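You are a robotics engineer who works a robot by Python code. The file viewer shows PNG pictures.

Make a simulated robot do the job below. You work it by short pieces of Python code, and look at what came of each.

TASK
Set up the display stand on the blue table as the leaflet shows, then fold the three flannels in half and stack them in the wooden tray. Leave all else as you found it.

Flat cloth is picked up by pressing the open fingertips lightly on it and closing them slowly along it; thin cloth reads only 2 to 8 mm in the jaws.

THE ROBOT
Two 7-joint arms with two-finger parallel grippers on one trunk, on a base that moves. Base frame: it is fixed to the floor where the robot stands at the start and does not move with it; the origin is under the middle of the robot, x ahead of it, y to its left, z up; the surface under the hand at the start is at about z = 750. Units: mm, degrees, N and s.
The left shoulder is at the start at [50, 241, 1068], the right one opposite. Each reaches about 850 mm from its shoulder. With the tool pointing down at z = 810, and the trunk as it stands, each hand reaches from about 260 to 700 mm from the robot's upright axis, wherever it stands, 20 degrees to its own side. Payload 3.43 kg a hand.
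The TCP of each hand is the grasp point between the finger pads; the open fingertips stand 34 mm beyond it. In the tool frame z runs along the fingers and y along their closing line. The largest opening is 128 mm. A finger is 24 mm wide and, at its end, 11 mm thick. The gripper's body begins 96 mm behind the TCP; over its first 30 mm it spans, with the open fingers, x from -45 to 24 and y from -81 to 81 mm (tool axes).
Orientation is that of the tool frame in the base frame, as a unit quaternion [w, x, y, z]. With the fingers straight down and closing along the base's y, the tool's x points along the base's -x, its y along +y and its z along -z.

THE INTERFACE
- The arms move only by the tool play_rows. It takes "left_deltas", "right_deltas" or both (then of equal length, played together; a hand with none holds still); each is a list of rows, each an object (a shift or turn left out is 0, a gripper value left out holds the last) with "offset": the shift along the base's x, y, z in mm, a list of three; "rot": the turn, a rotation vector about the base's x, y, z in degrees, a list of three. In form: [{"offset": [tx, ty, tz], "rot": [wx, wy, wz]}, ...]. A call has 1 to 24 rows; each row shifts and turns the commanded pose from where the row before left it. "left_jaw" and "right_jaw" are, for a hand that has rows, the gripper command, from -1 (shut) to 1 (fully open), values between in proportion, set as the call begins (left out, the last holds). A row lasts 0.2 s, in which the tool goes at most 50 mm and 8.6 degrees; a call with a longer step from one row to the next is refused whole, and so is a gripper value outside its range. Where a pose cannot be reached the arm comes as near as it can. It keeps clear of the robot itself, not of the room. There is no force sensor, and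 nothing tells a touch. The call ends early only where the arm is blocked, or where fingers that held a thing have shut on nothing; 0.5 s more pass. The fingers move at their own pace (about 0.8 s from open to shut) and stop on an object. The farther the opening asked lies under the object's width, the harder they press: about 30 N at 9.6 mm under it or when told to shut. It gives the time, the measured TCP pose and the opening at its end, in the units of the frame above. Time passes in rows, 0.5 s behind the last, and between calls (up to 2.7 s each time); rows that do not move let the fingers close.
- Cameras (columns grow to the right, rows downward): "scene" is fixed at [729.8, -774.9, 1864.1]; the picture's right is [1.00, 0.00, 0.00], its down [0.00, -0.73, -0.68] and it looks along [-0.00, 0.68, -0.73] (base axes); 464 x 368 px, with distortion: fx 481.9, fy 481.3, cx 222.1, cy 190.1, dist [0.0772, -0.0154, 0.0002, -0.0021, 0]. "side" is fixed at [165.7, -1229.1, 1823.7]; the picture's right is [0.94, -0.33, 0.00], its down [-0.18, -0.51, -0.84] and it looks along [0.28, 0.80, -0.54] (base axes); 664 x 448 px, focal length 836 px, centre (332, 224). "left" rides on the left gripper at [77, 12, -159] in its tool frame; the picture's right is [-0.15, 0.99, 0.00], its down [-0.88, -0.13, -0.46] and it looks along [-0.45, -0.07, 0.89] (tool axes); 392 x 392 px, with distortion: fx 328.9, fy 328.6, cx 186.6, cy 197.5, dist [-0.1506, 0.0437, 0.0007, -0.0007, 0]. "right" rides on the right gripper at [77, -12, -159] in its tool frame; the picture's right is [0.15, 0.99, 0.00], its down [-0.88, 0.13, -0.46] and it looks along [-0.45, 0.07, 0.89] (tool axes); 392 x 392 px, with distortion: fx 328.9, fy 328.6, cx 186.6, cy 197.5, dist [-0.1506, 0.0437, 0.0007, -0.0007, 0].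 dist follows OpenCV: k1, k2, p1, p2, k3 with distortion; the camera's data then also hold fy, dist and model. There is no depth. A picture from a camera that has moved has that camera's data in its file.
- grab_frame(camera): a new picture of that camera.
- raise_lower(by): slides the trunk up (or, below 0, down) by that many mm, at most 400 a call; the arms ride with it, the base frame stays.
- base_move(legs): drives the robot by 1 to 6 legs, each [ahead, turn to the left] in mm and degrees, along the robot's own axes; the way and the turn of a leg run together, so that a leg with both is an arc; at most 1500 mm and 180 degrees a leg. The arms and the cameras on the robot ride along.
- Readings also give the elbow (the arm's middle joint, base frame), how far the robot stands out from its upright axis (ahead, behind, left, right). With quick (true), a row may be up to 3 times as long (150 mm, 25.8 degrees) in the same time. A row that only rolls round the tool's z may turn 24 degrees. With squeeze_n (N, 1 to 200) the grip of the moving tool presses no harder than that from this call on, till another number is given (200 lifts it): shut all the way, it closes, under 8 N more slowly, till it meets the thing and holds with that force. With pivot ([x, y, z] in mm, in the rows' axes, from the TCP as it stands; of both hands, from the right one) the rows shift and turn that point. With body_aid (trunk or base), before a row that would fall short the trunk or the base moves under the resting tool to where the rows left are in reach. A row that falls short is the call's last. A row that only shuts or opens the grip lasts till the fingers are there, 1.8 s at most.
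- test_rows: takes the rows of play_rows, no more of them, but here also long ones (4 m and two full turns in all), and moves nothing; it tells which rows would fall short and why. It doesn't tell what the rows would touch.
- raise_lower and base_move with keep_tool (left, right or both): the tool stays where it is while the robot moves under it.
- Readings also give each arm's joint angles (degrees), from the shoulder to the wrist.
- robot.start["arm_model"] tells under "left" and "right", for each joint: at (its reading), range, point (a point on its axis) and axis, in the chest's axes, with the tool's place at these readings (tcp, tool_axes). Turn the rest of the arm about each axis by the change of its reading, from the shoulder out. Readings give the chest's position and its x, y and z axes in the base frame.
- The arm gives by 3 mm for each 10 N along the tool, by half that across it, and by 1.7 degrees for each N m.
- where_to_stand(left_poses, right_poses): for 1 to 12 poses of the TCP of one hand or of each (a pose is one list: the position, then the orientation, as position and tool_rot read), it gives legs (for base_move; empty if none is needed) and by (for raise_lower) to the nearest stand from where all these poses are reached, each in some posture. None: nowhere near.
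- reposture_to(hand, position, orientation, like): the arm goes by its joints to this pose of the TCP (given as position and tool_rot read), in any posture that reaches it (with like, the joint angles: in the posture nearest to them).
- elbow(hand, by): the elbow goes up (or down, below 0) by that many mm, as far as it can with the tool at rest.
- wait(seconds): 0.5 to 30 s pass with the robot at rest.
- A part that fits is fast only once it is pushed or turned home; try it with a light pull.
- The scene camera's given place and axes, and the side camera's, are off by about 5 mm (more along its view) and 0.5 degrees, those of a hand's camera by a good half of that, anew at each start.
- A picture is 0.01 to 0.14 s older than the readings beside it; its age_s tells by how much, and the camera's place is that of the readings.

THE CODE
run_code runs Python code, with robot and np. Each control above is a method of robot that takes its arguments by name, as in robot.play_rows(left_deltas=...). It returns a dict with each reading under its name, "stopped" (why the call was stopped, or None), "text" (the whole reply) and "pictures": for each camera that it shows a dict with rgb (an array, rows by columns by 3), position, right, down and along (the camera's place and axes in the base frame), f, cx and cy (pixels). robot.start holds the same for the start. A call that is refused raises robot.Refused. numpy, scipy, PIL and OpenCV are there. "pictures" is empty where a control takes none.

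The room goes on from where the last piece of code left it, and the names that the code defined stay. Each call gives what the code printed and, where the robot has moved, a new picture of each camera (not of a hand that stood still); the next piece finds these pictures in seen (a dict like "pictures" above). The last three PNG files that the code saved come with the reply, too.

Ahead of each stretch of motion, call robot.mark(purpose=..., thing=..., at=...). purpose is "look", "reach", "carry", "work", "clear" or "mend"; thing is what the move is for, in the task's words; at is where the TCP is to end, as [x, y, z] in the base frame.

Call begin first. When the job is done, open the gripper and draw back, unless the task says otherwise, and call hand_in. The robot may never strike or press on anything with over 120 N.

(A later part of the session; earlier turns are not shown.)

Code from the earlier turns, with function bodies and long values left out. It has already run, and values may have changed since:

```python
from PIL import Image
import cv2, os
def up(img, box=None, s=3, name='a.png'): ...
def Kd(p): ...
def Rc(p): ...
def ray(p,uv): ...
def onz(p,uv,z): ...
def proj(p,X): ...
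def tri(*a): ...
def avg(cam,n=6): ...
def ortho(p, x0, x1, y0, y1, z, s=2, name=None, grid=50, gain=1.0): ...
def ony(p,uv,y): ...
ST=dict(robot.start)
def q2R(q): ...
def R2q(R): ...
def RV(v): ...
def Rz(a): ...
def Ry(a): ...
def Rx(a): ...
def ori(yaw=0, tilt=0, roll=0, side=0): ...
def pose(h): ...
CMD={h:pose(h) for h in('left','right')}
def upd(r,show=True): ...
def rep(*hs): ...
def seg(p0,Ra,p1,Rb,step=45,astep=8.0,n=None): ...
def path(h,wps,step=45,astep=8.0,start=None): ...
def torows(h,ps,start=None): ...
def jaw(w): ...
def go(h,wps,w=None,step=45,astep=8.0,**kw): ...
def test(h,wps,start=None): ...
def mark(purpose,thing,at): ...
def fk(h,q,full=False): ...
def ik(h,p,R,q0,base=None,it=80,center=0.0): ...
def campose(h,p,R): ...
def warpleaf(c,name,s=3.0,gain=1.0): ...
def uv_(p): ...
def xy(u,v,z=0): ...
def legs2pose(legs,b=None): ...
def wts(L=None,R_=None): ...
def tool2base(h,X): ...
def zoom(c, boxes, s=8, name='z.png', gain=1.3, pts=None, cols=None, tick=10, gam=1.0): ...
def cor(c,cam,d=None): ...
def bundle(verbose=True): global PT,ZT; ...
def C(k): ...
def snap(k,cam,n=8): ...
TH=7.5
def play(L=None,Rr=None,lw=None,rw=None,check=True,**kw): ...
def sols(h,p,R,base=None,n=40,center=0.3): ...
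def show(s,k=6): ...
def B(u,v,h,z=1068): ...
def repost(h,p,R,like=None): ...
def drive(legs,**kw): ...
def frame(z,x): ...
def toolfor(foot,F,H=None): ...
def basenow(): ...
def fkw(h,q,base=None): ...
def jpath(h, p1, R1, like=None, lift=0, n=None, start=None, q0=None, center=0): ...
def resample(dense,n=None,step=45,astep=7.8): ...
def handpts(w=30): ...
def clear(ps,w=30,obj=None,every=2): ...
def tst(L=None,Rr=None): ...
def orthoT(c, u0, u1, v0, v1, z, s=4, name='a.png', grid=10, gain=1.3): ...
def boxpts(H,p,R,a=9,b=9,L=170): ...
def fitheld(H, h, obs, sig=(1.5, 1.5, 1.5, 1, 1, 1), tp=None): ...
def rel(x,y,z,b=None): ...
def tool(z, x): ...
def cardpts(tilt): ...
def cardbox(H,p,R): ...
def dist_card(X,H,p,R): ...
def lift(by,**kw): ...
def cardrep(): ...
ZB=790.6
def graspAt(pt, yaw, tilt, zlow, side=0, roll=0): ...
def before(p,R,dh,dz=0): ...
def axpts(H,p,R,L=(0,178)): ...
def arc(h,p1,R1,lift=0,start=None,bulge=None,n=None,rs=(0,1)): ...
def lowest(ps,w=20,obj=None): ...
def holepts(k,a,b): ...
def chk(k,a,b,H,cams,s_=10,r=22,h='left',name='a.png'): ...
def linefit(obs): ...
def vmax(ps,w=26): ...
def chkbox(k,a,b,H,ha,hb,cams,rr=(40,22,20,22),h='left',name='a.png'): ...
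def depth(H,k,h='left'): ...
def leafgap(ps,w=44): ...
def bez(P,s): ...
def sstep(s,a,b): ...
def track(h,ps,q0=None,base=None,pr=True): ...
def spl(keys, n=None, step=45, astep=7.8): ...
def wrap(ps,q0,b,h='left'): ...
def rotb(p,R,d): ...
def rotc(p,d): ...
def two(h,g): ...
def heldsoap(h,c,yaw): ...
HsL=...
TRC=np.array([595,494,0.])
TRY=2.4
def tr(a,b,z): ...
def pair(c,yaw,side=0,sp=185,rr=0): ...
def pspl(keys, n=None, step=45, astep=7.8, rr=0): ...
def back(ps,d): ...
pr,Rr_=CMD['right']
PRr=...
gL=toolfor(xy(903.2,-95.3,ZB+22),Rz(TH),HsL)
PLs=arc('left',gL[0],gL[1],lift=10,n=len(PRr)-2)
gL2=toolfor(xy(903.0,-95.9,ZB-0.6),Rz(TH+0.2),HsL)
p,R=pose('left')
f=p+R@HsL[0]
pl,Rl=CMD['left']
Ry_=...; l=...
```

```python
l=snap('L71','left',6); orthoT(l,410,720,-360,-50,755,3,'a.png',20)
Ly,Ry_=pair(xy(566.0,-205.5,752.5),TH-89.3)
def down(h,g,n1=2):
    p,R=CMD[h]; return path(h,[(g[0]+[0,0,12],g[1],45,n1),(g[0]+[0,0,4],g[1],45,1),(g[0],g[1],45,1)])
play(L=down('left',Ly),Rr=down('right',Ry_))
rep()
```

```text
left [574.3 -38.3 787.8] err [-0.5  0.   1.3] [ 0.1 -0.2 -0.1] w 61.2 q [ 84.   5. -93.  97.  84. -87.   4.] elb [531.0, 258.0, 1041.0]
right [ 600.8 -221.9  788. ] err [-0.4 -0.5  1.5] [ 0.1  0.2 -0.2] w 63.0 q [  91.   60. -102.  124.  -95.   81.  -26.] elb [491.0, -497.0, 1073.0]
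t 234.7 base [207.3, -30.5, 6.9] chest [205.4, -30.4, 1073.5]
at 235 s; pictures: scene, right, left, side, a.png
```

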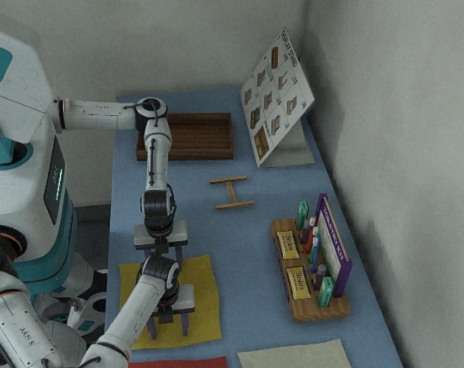

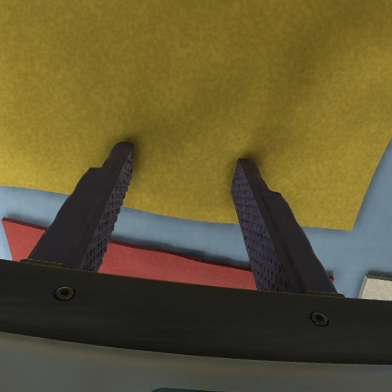

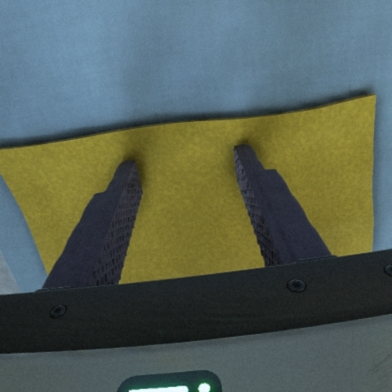

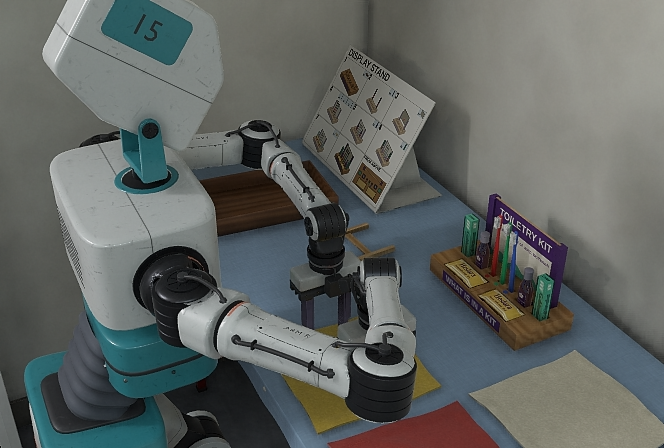

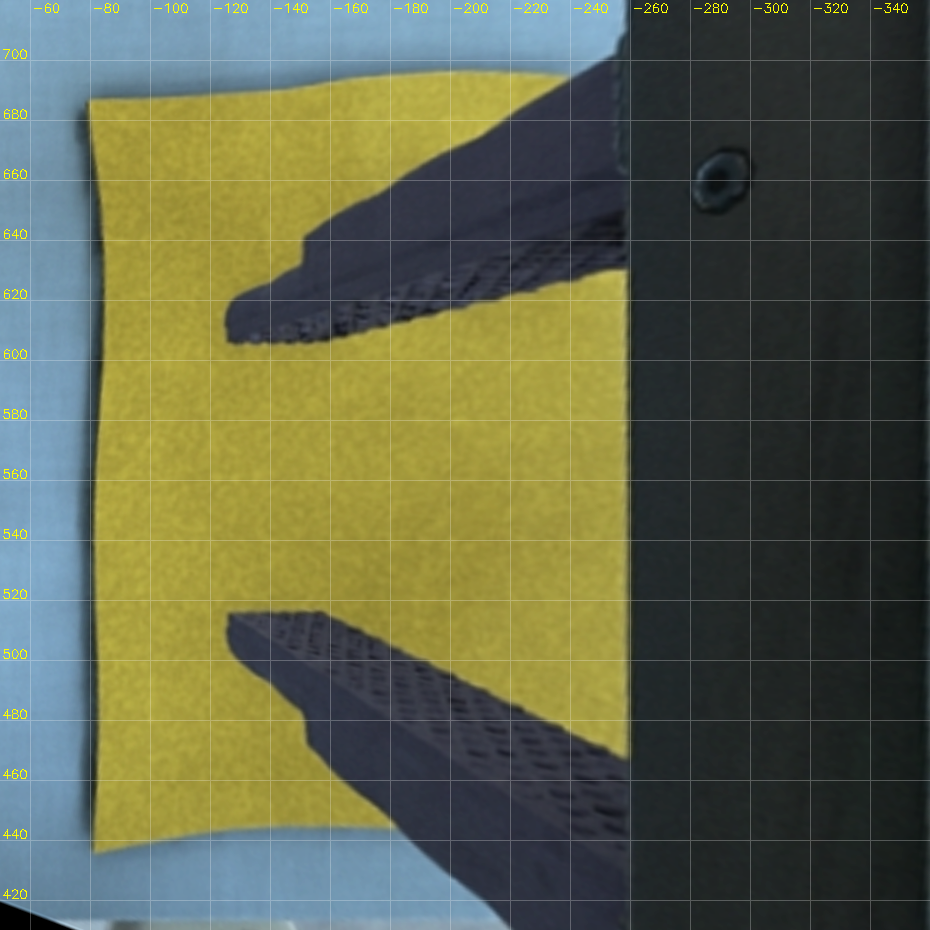

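```python
mark('work','yellow flannel',CMD['left'][0])
play(L=[CMD['left']]*8,Rr=[CMD['right']]*8,lw=0,rw=0,squeeze_n=7)
rep()
```

```text
left [574.5 -38.3 788.1] err [-0.3  0.   1.6] [-0.2 -0.2  0.2] w 9.1 q [ 84.   5. -93.  97.  84. -87.   4.] elb [531.0, 259.0, 1040.0]
right [ 601.6 -221.8  787.9] err [ 0.4 -0.4  1.4] [ 0.4 -0.2  0.1] w 8.8 q [  91.   60. -101.  124.  -96.   80.  -27.] elb [489.0, -499.0, 1072.0]
t 241.0 base [207.2, -30.5, 6.9] chest [205.5, -30.3, 1073.5]
at 241 s; pictures: scene, right, left, side
```

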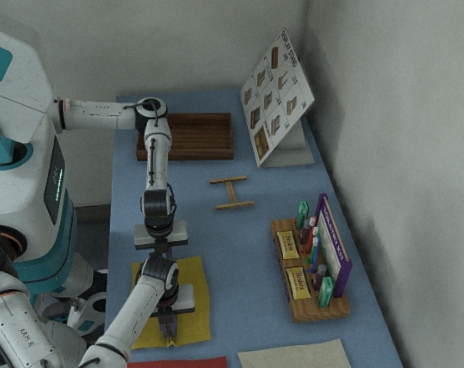

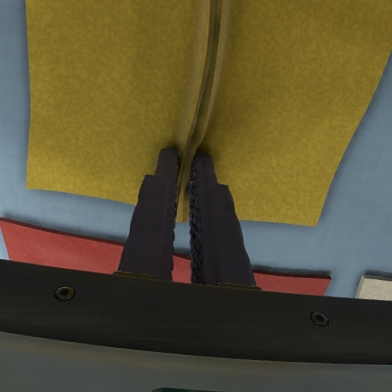

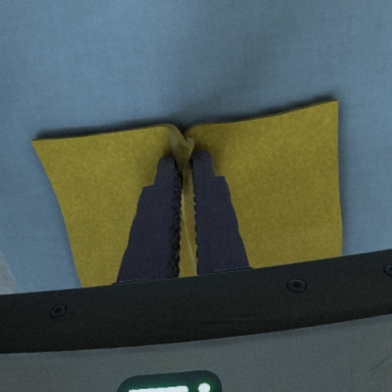

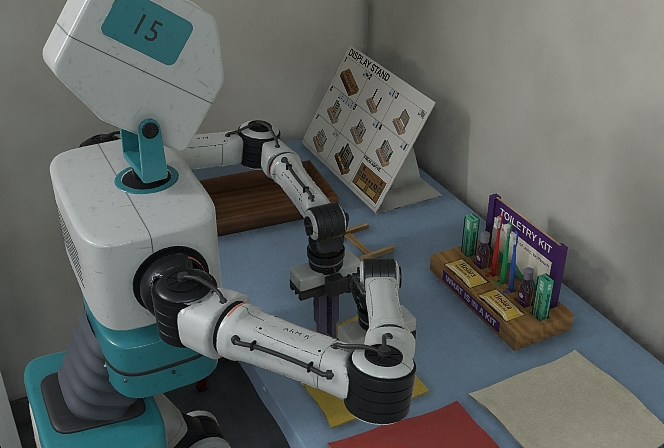

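```python
rep()
l=snap('L72','left',4); r=snap('R72','right',4)
zoom([l,r],[(110,80,260,280),(110,40,260,240)],4,'a.png',1.5)
cb=np.array([*ST['robot x, y, heading'][:2],0]); D=45.5
def pstate():
    (pl,Rl),(pr,Rr)=CMD['left'],CMD['right']; return (pl+pr)/2+Rl[:,2]*34
c0=pstate(); print(uv_(c0),c0[2])
cm=cb+Rz(-D)@(tr(-30,-165,920)-cb); print(uv_(cm))
a,b=pspl([(0,c0,TH-89.3,0,185),(0.2,c0+[0,0,55],TH-89.3,0,185),(0.5,c0+xy(25,15,135),TH-82,4,185),(1,cm,TRY-D,28,185)],step=35)
a2,b2=pspl([(0,tr(-30,-165,920),TRY,28,185),(0.3,tr(-8,-60,910),TRY,38,185),(0.55,tr(-3,75,865),TRY,44,185),(0.8,tr(-3,15,830),TRY,42,185),(1,tr(-3,-20,770),TRY,38,185)])
print(len(a)); ok=tst(L=a+back(a2,D),Rr=b+back(b2,D))
if CMD['left'][0][2]<800 and ok:
    mark('work','yellow flannel',a[-1][0])
    play(L=a,Rr=b,lw=0,rw=0,squeeze_n=15)
    rep()
    s=snap('sc73','scene',4); d=snap('sd73','side',4)
    zoom([s,d],[(130,170,290,330),(300,180,460,340)],5,'b.png',1.4)
```

```text
left [574.5 -38.3 788.1] err [-0.3  0.   1.6] [-0.2 -0.2  0.2] w 9.1 q [ 84.   5. -93.  97.  84. -87.   4.] elb [531.0, 259.0, 1040.0]
right [ 601.6 -221.8  787.9] err [ 0.4 -0.4  1.4] [ 0.4 -0.2  0.1] w 8.8 q [  91.   60. -101.  124.  -96.   80.  -27.] elb [489.0, -499.0, 1072.0]
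t 241.0 base [207.2, -30.5, 6.9] chest [205.5, -30.3, 1073.5]
[ 566.  -205.5] 752.4999999999999
[ 707.17156239 -132.89149393]
10
every row is in reach
left [639.9  12.1 950.5] err [-0.1  0.   0.5] [ 0.2 -0.3 -0.4] w 7.0 q [ 113.   -1.  -97.   93.   91. -100.   40.] elb [512.0, 226.0, 1192.0]
right [ 775.1 -114.6  950.1] err [-0.  -0.3  0.1] [-0.2  0.3 -0.3] w 7.3 q [ 99.  46. -87.  98. -89.  72. -76.] elb [537.0, -442.0, 1111.0]
t 243.6 base [207.2, -30.5, 6.9] chest [205.9, -30.5, 1073.7]
at 246 s; pictures: scene, right, left, side, a.png, b.png
```

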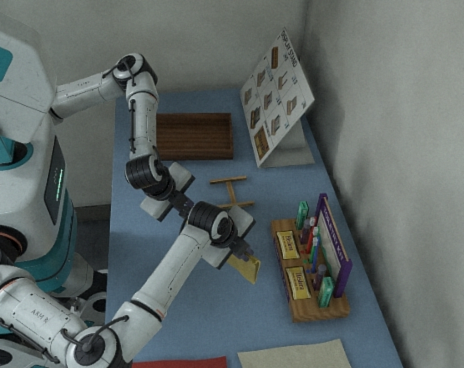

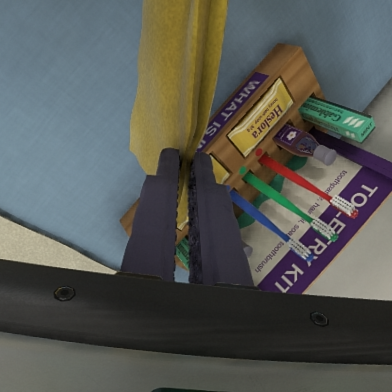

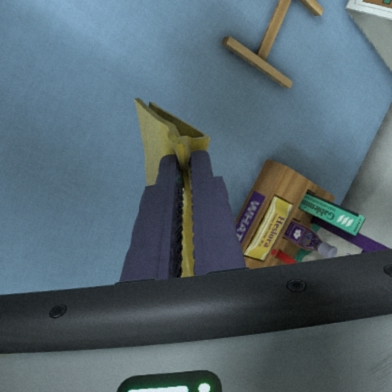

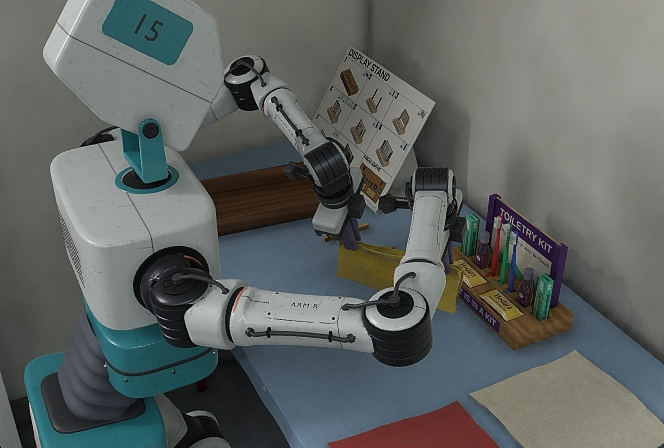

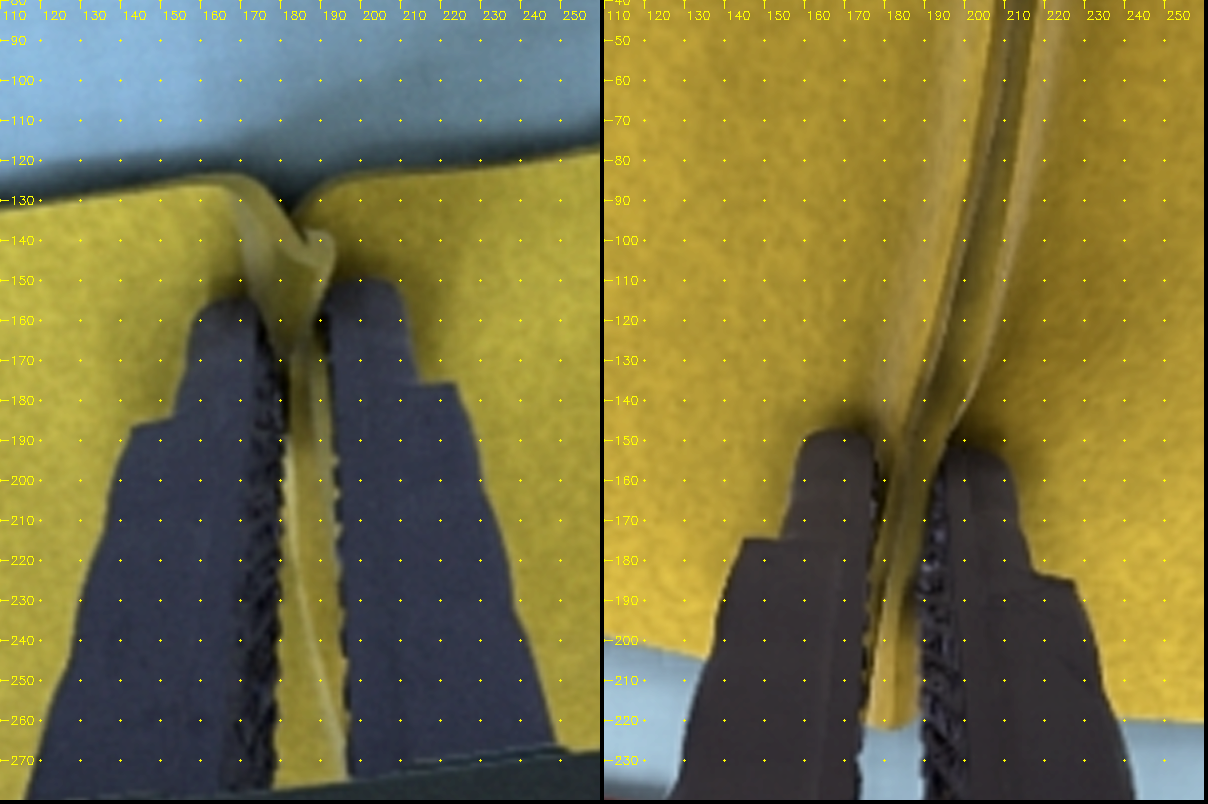

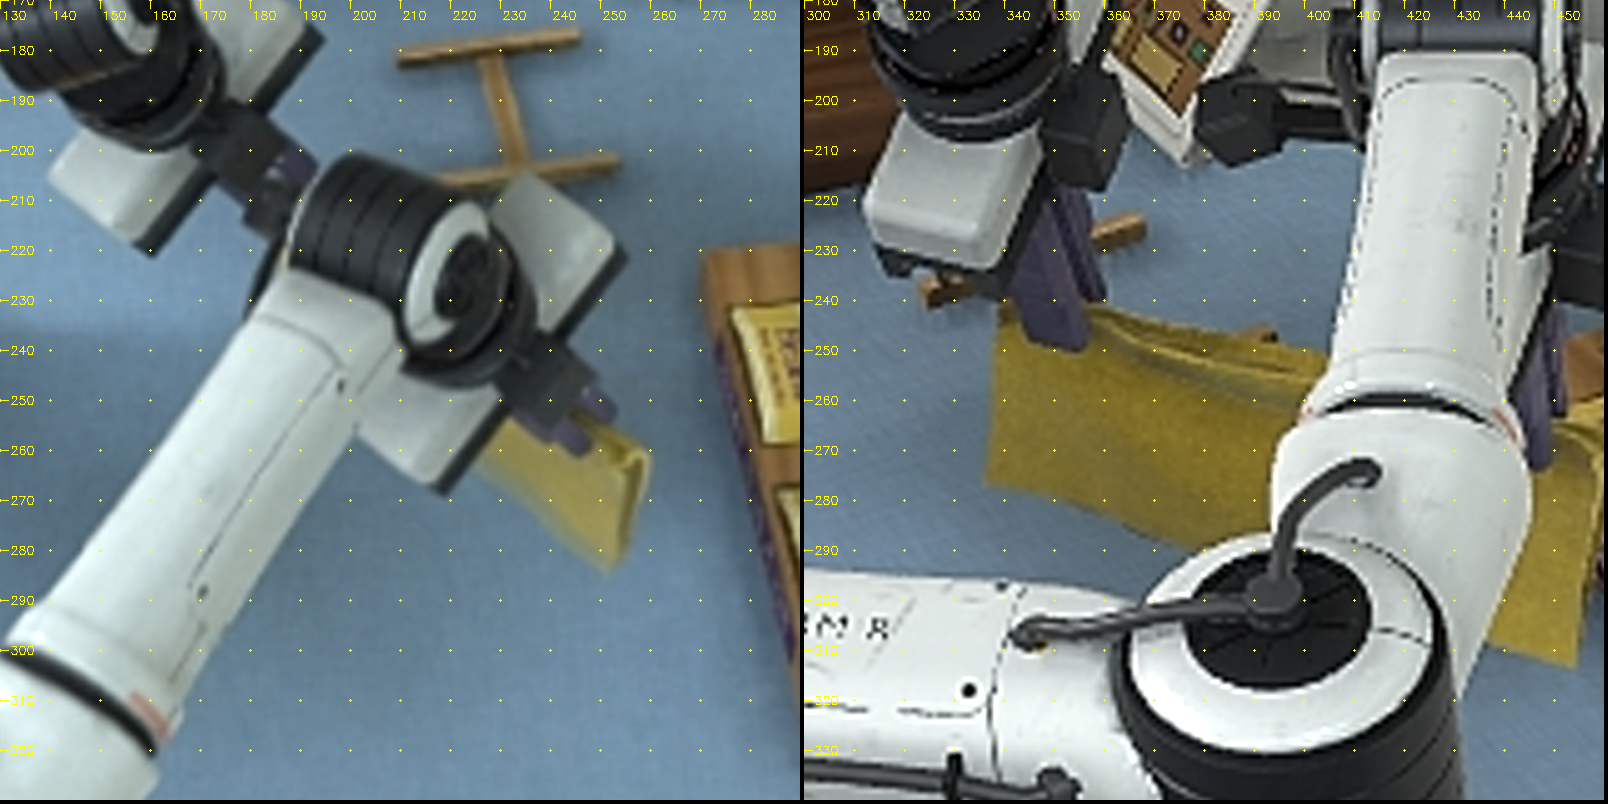

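```python
l=snap('L73','left',4); s=C('sc73'); d=C('sd73')
try:
    A=tri([(d,(336,277)),(l,(136,98))]); Bq=tri([(d,(454.5,313.5)),(s,(252.5,285))]); print(A,Bq)
except Exception as e: print(e)
print(pstate())
mark('carry','yellow flannel',tr(-3,-20,770)+[0,0,27])
drive([[0,45.8]])
rep()
```

```text
tuple indices must be integers or slices, not str
[718.46743232 -39.45017749 920.        ]
base [208.4, -32.5, 52.8] uv [202. -59.] rel 45.3 chest [205.9, -30.4, 1073.7] out [580.0, 280.0, 290.0, 510.0]
left [479.3 308.9 950.1] err [0. 0. 0.] [0. 0. 0.] w 7.0 q [ 113.   -1.  -97.   93.   91. -101.   40.] elb [239.0, 368.0, 1192.0]
right [665.  316.1 950. ] err [0. 0. 0.] [0. 0. 0.] w 7.3 q [ 99.  46. -86.  99. -89.  72. -76.] elb [732.0, -84.0, 1110.0]
t 248.3 base [208.4, -32.5, 52.8] chest [205.9, -30.4, 1073.7]
at 248 s; pictures: scene, right, left, side
```

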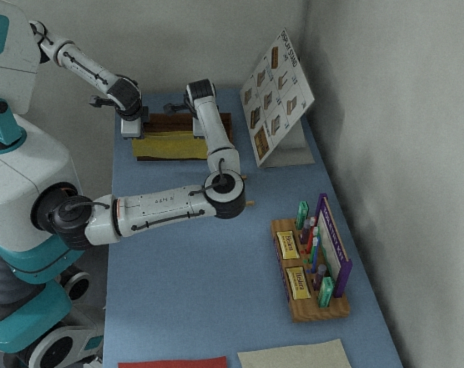

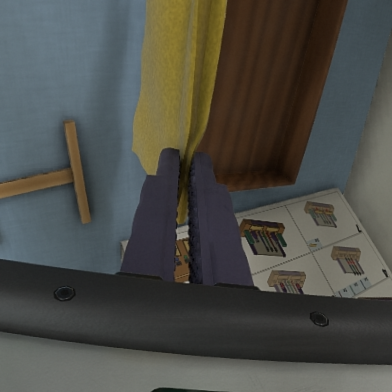

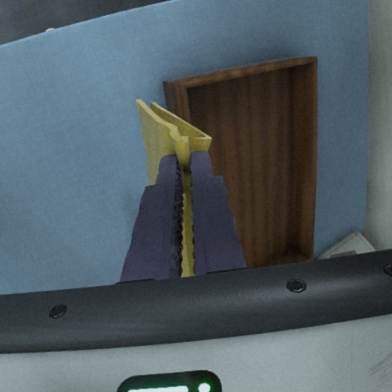

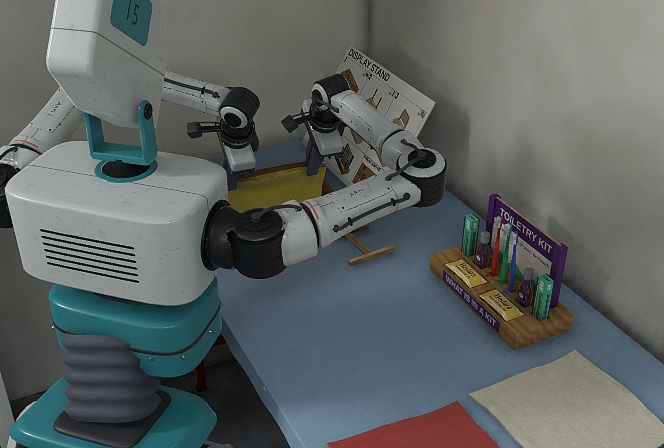

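```python
print(tri((C('sd73'),(336,277)),(C('L73'),(136,98))), tri((C('sd73'),(454.5,313.5)),(C('sc73'),(252.5,285))))
l=snap('L74','left',6); r=snap('R74','right',6); s=snap('sc74','scene',6)
def trc(p): q=Rz(-TRY)@(np.array(p,float)-TRC); return q
print(trc(pstate()))
def trayo(c,z,name,s=3,gain=2.0,a0=-190,a1=190,b0=-130,b1=130):
    d=dict(c); M=Rz(-TRY); d['position']=M@(c['position']-TRC)
    for k in('right','down','along'): d[k]=M@c[k]
    return ortho(d,a0,a1,b0,b1,z,s,name,20,gain)
trayo(l,794.5,'a.png'); trayo(r,794.5,'b.png')
print(trc(l['position']),trc(r['position']))
zoom([l,s],[(120,80,230,190),(120,115,240,175)],8,'c.png',1.6)
```

```text
(array([629.25944743,  53.98902322, 825.14888522]), [1.3, 1.3]) (array([ 804.2721747 , -124.90882005,  820.15958508]), [0.1, 0.1])
[ -30.36876371 -164.28362797  920.10377625]
[-201.30618871 -246.17944196 1097.70145184] [ -14.8998145  -261.42059242 1083.3596541 ]
at 255 s; pictures: a.png, b.png, c.png
```

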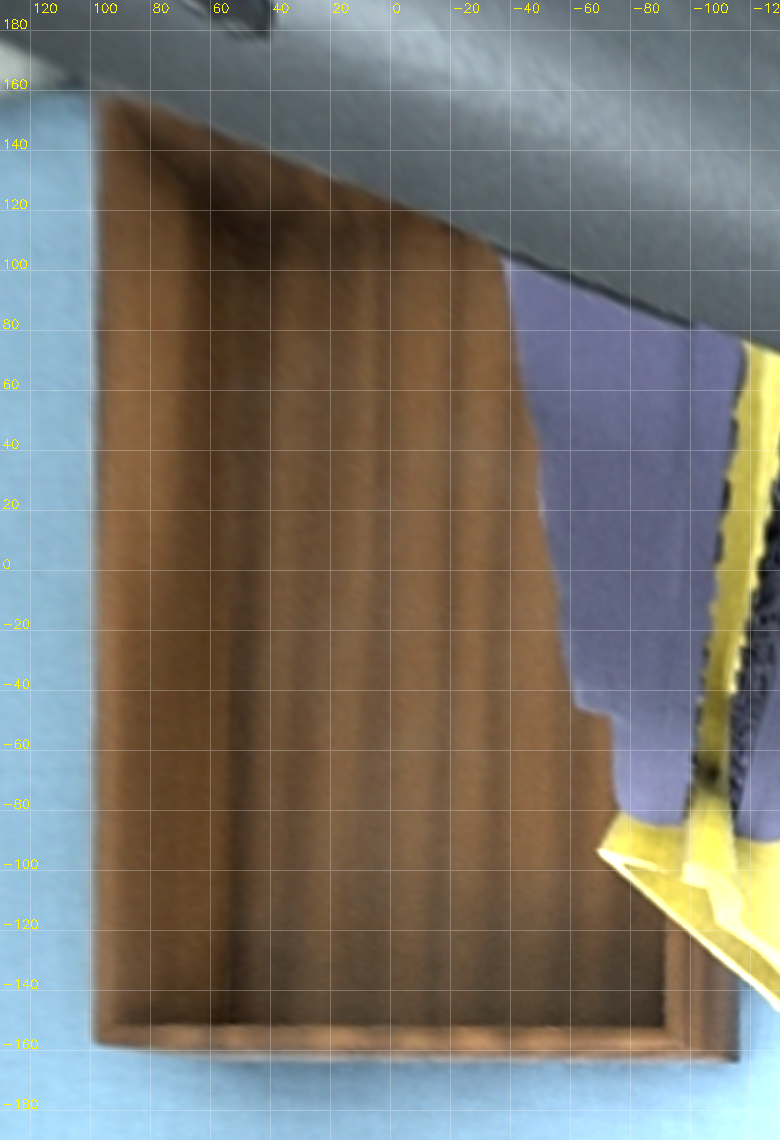

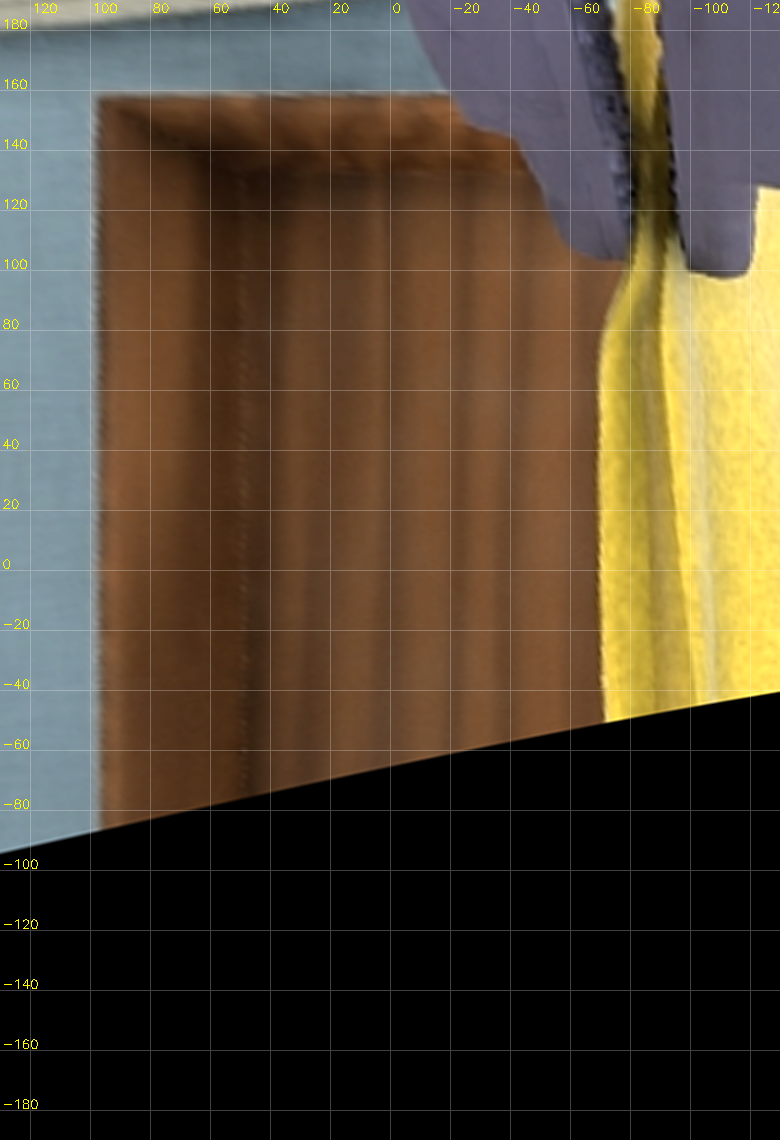

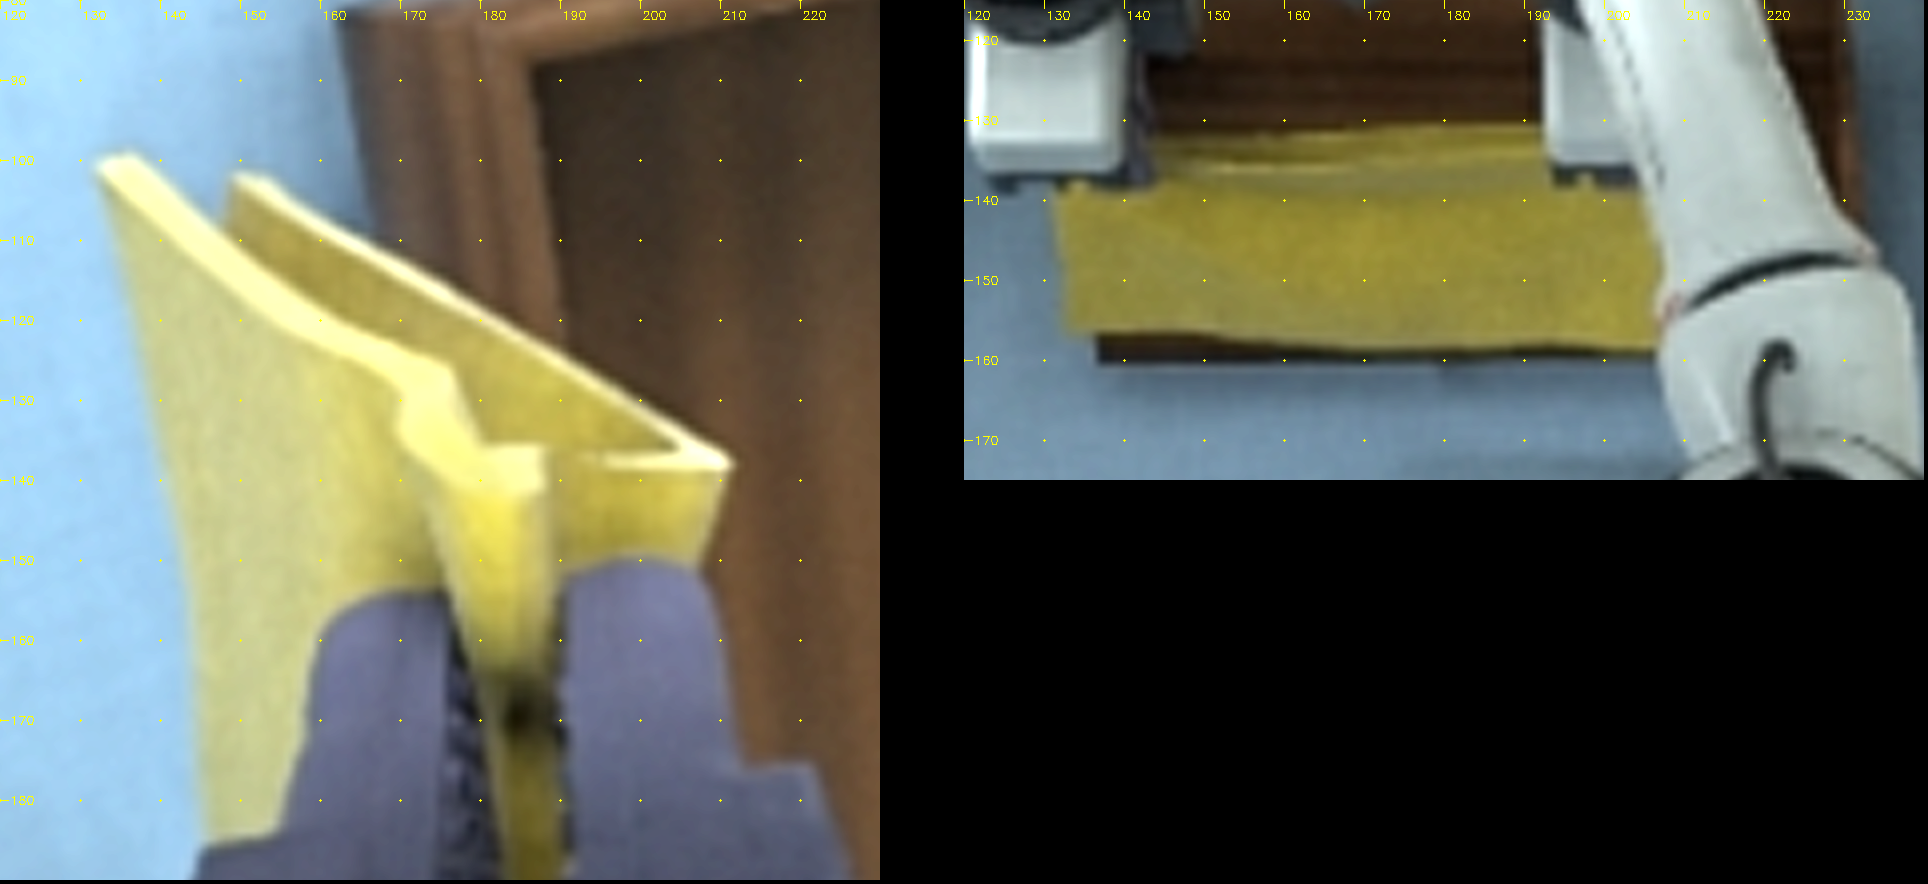

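```python
c0=pstate()
a,b=pspl([(0,c0,TRY,28,185),(0.45,tr(-10,-55,912),TRY,36,185),(0.8,tr(-2,45,885),TRY,43,185),(1,tr(-1,71,857),TRY,44,185)],step=32)
print(len(a))
play(L=a,Rr=b); rep()
l=snap('L75','left',4); r=snap('R75','right',4)
zoom([l,r],[(90,30,290,230),(90,0,290,200)],4.5,'c.png',1.8)
```

```text
8
left [499.4 537.7 881.4] err [-0.2  0.3 -0.1] [-0.1  0.2  0.3] w 7.0 q [ 103.    5. -114.   74.   67.  -86.   21.] elb [221.0, 404.0, 1136.0]
right [684.  544.2 881.8] err [-0.4 -1.   0.3] [-0.  -0.3 -0.1] w 7.0 q [  85.   11.  -83.   44.  -92.   47. -100.] elb [645.0, 84.0, 1050.0]
t 259.3 base [208.4, -32.5, 52.8] chest [205.9, -30.8, 1074.3]
at 261 s; pictures: scene, right, left, side, c.png
```

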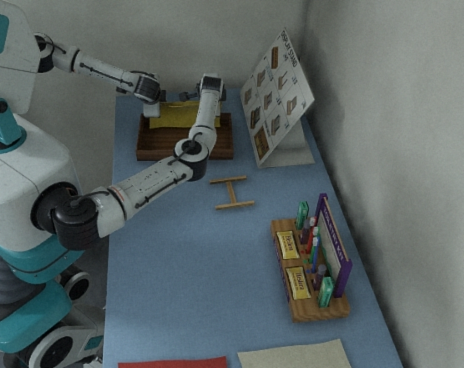

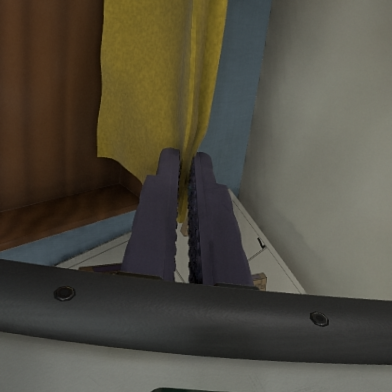

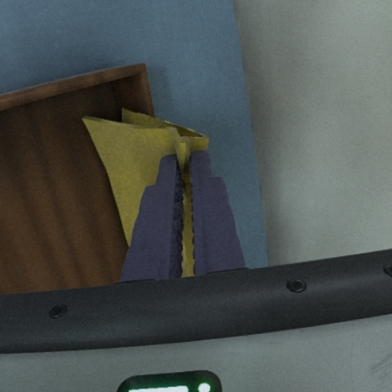

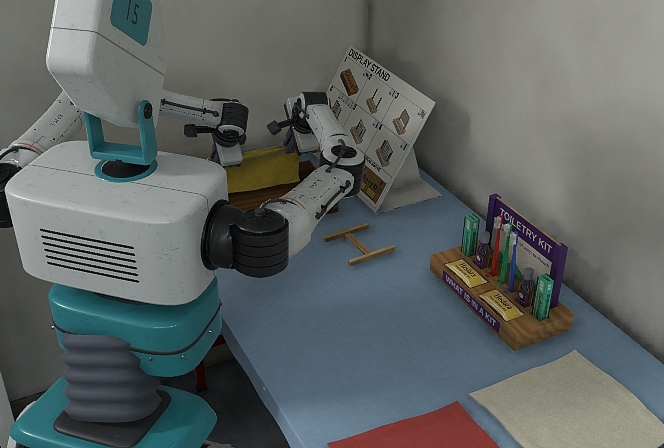

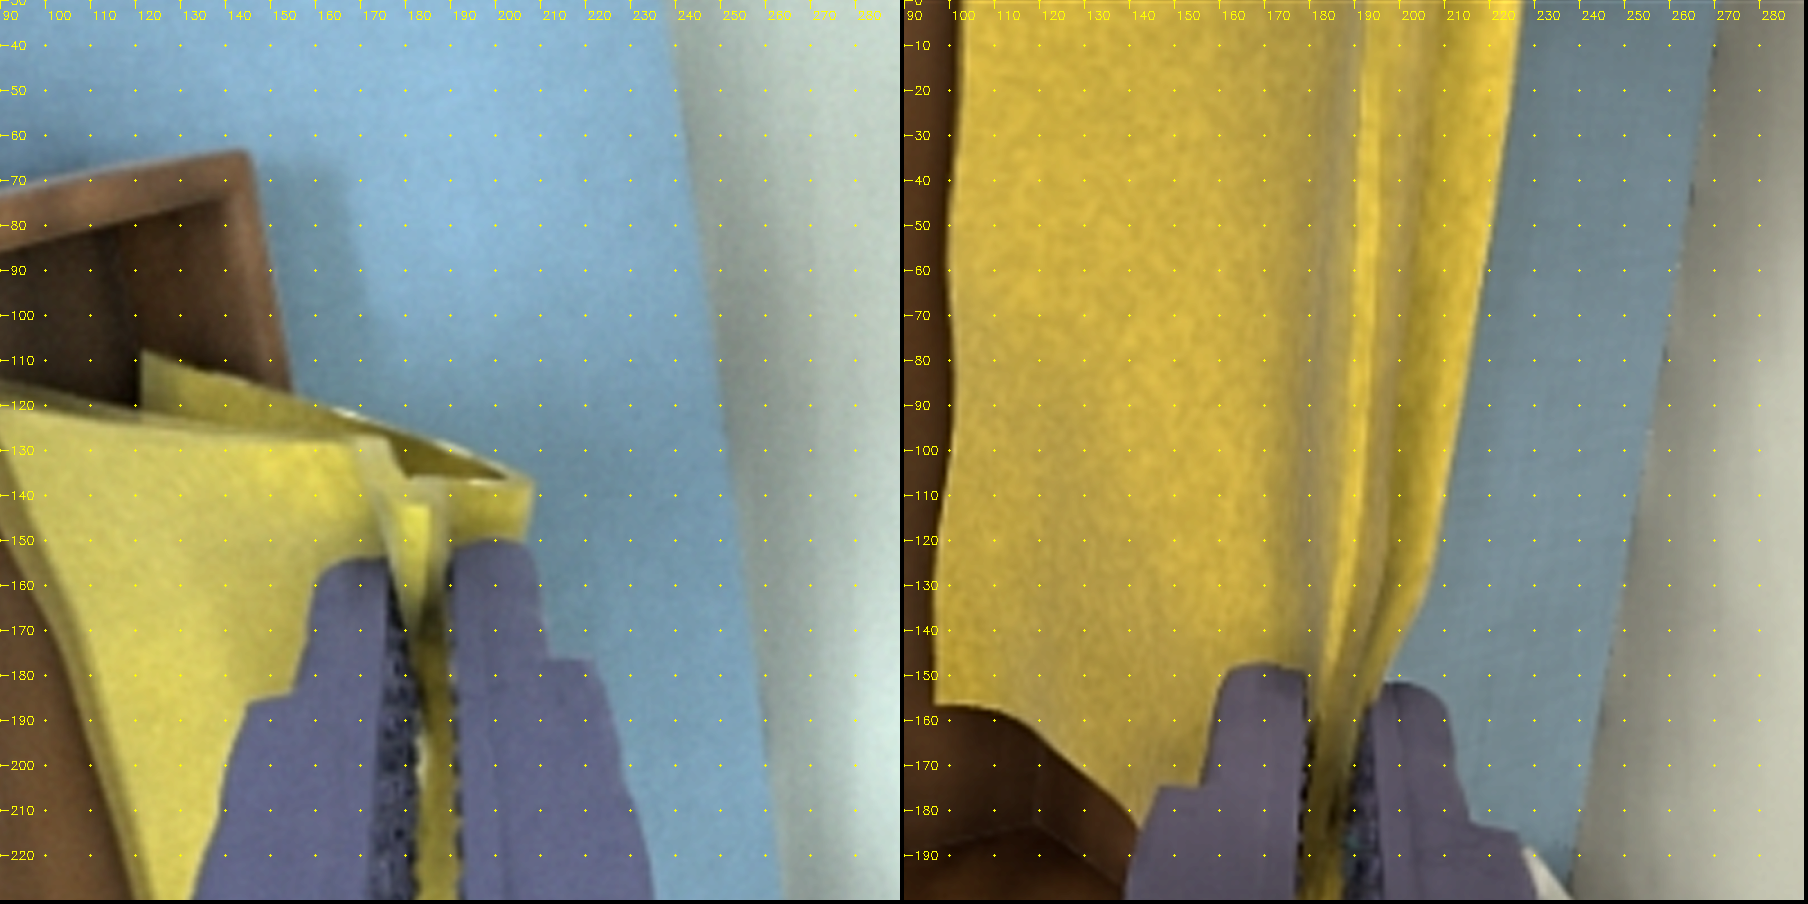

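```python
l=C('L75'); r=C('R75'); s=snap('sc75','scene',8); d=snap('sd75','side',8)
for z in (757,762,767):
    print(z,trc(onz(l,(83.5,116.5),z)).round(),trc(onz(l,(122,108),z)).round(),trc(onz(r,(97,156),z)).round(),trc(onz(r,(102,20),z)).round())
zoom([s,l],[(135,90,235,140),(60,80,230,200)],[10,5][0],'c.png',1.8) if False else None
zoom(s,[(135,90,235,140)],12,'a.png',1.8); zoom(l,[(60,60,230,260)],5,'b.png',2.0)
```

```text
757 [-126.   60.  757.] [-123.   97.  757.] [121.  69. 757.] [ 13.  67. 757.]
762 [-127.   57.  762.] [-124.   94.  762.] [118.  66. 762.] [ 13.  64. 762.]
767 [-128.   55.  767.] [-125.   91.  767.] [116.  63. 767.] [ 13.  61. 767.]
at 261 s; pictures: a.png, b.png
```

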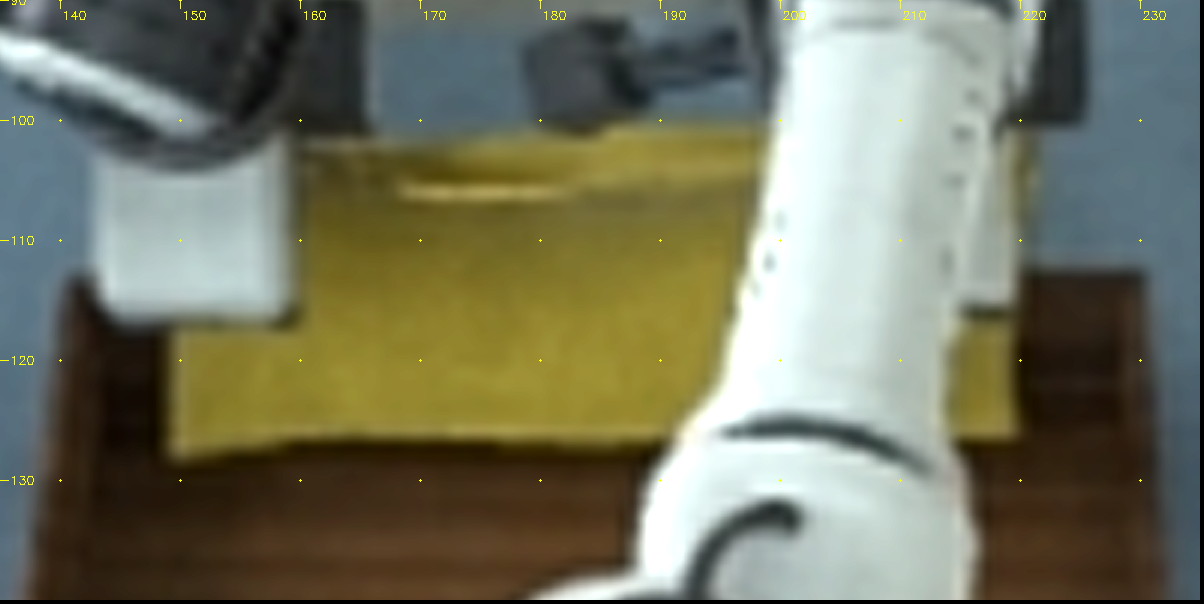

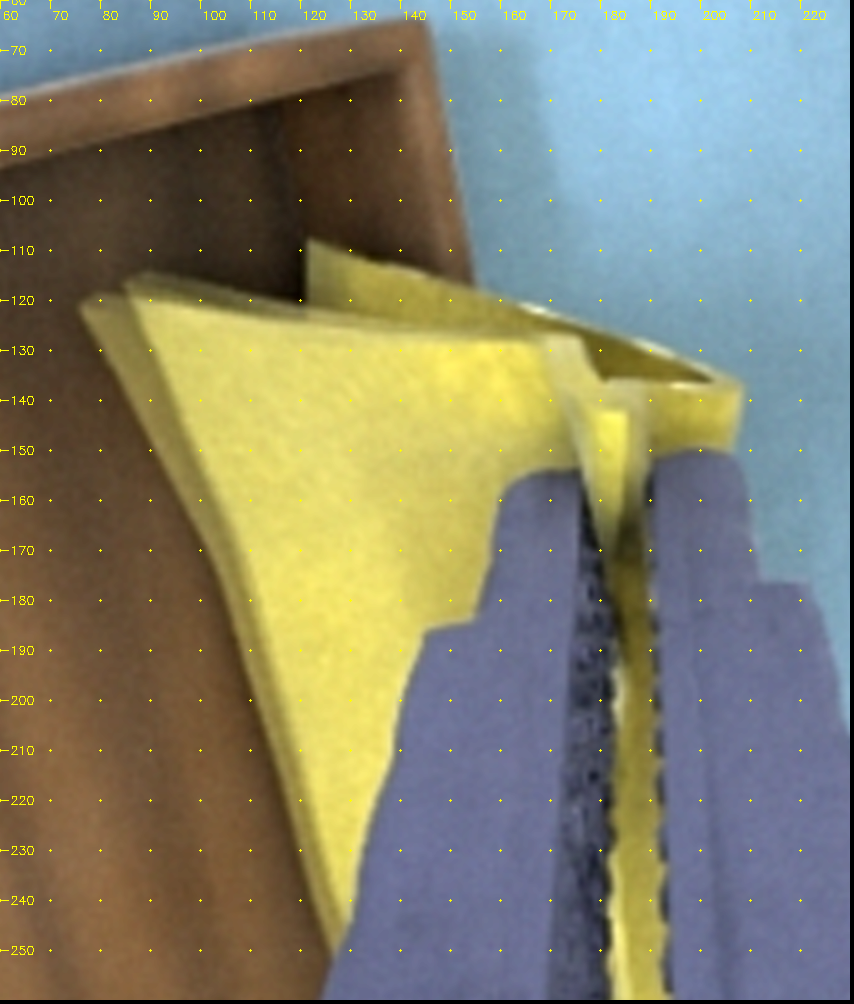

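```python
l=snap('L76','left',3); r=snap('R76','right',3); s=snap('sc76','scene',6)
zoom([l,r],[(60,80,230,220),(70,60,240,200)],5.5,'b.png',2.0); zoom(s,[(135,90,235,140)],12,'a.png',1.8)
print(trc(l['position']),trc(r['position']))
```

```text
[-170.89541897  -56.21656651 1006.06547197] [ 12.62455375 -67.81370182 987.25197844]
at 261 s; pictures: b.png, a.png
```

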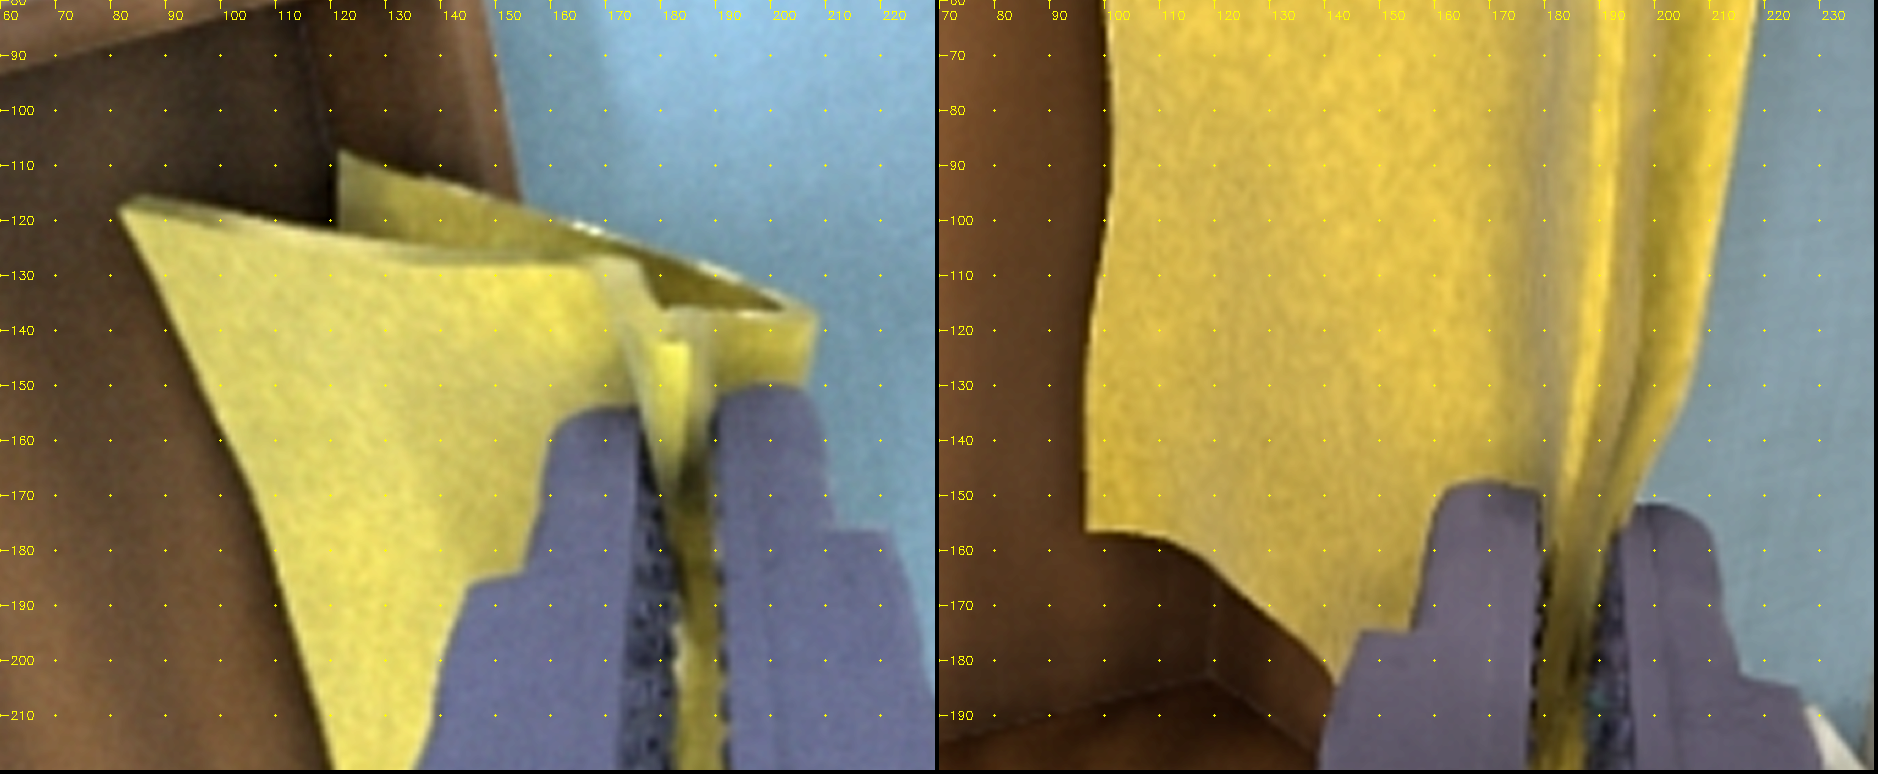

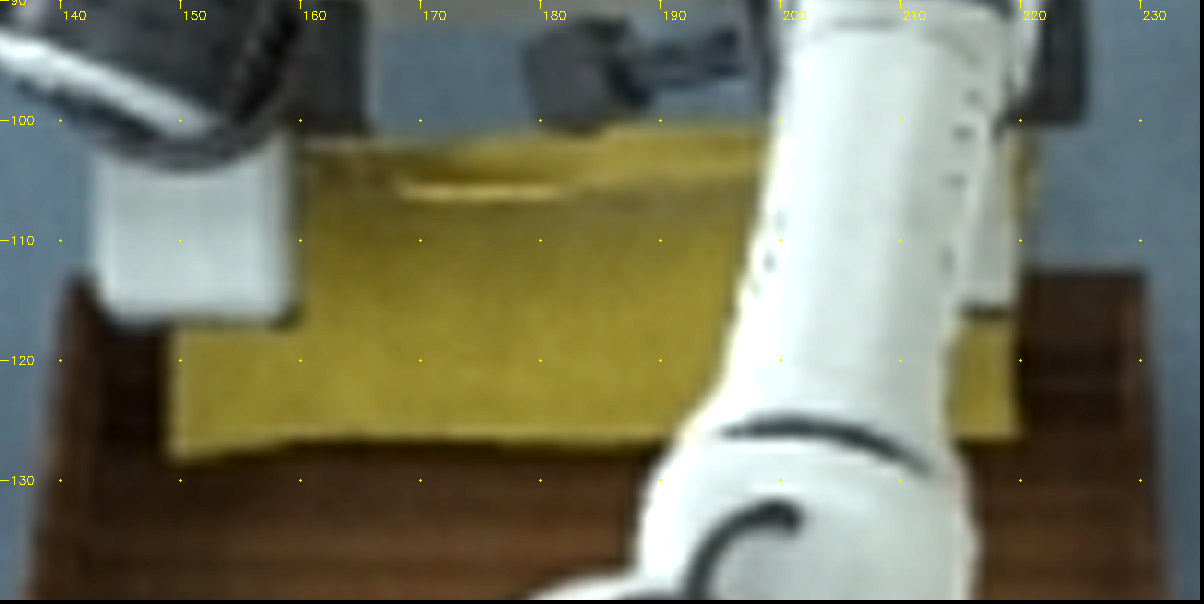

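```python
c0=pstate()
def layarc(c0,b0,zf,Rr,side0,side1,aa=-1,n=9,dz=15,sp=185):
    ks=[(0,c0,TRY,side0,sp)]; f1=np.degrees(np.arccos(dz/Rr))
    for f in np.linspace(18,f1,5):
        ks.append((f/f1,tr(aa,b0-Rr*np.sin(np.radians(f)),zf+Rr*np.cos(np.radians(f))),TRY,side0+(side1-side0)*(f/f1)**2,sp))
    return pspl(ks,n=n)
a,b=layarc(c0,66,757,100,44,31)
for p,R in a[-3:]:
    X=np.array([trc(x) for x in handpts(22)@R.T+p]); print(X[:16][X[:16,0]<X[:16,0].mean()].round().tolist(), X[16:,2].min().round())
mark('carry','yellow flannel',a[-1][0])
play(L=a,Rr=b); rep()
l=snap('L77','left',3); r=snap('R77','right',3)
Image.fromarray(np.clip(cv2.resize(np.hstack([l['rgb'],r['rgb']]),None,fx=2,fy=2,interpolation=cv2.INTER_CUBIC)*1.6,0,255).astype(np.uint8)).save('a.png')
```

```text
[[-106.0, -32.0, 797.0], [-106.0, -42.0, 792.0], [-106.0, -61.0, 805.0], [-105.0, -108.0, 858.0], [-105.0, -15.0, 810.0], [-106.0, -7.0, 819.0], [-105.0, -13.0, 840.0], [-106.0, -50.0, 900.0]] 860.0
[[-106.0, -39.0, 782.0], [-106.0, -49.0, 778.0], [-106.0, -67.0, 791.0], [-106.0, -111.0, 846.0], [-106.0, -21.0, 794.0], [-106.0, -12.0, 802.0], [-106.0, -17.0, 824.0], [-106.0, -51.0, 886.0]] 851.0
[[-106.0, -43.0, 767.0], [-105.0, -53.0, 763.0], [-105.0, -71.0, 777.0], [-105.0, -112.0, 834.0], [-106.0, -24.0, 779.0], [-106.0, -16.0, 786.0], [-105.0, -20.0, 808.0], [-106.0, -50.0, 871.0]] 842.0
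left [503.5 439.6 801.7] err [-0.2 -0.1  0.6] [-0.  -0.  -0.1] w 7.0 q [  96.    3. -112.   79.   72.  -84.   29.] elb [236.0, 399.0, 1101.0]
right [688.1 447.2 801. ] err [-0.4 -0.3 -0.1] [ 0.2  0.1 -0. ] w 7.0 q [ 82.  24. -89.  64. -96.  53. -89.] elb [689.0, 26.0, 1034.0]
t 263.2 base [208.4, -32.5, 52.8] chest [206.0, -30.7, 1073.7]
at 263 s; pictures: scene, right, left, side, a.png
```

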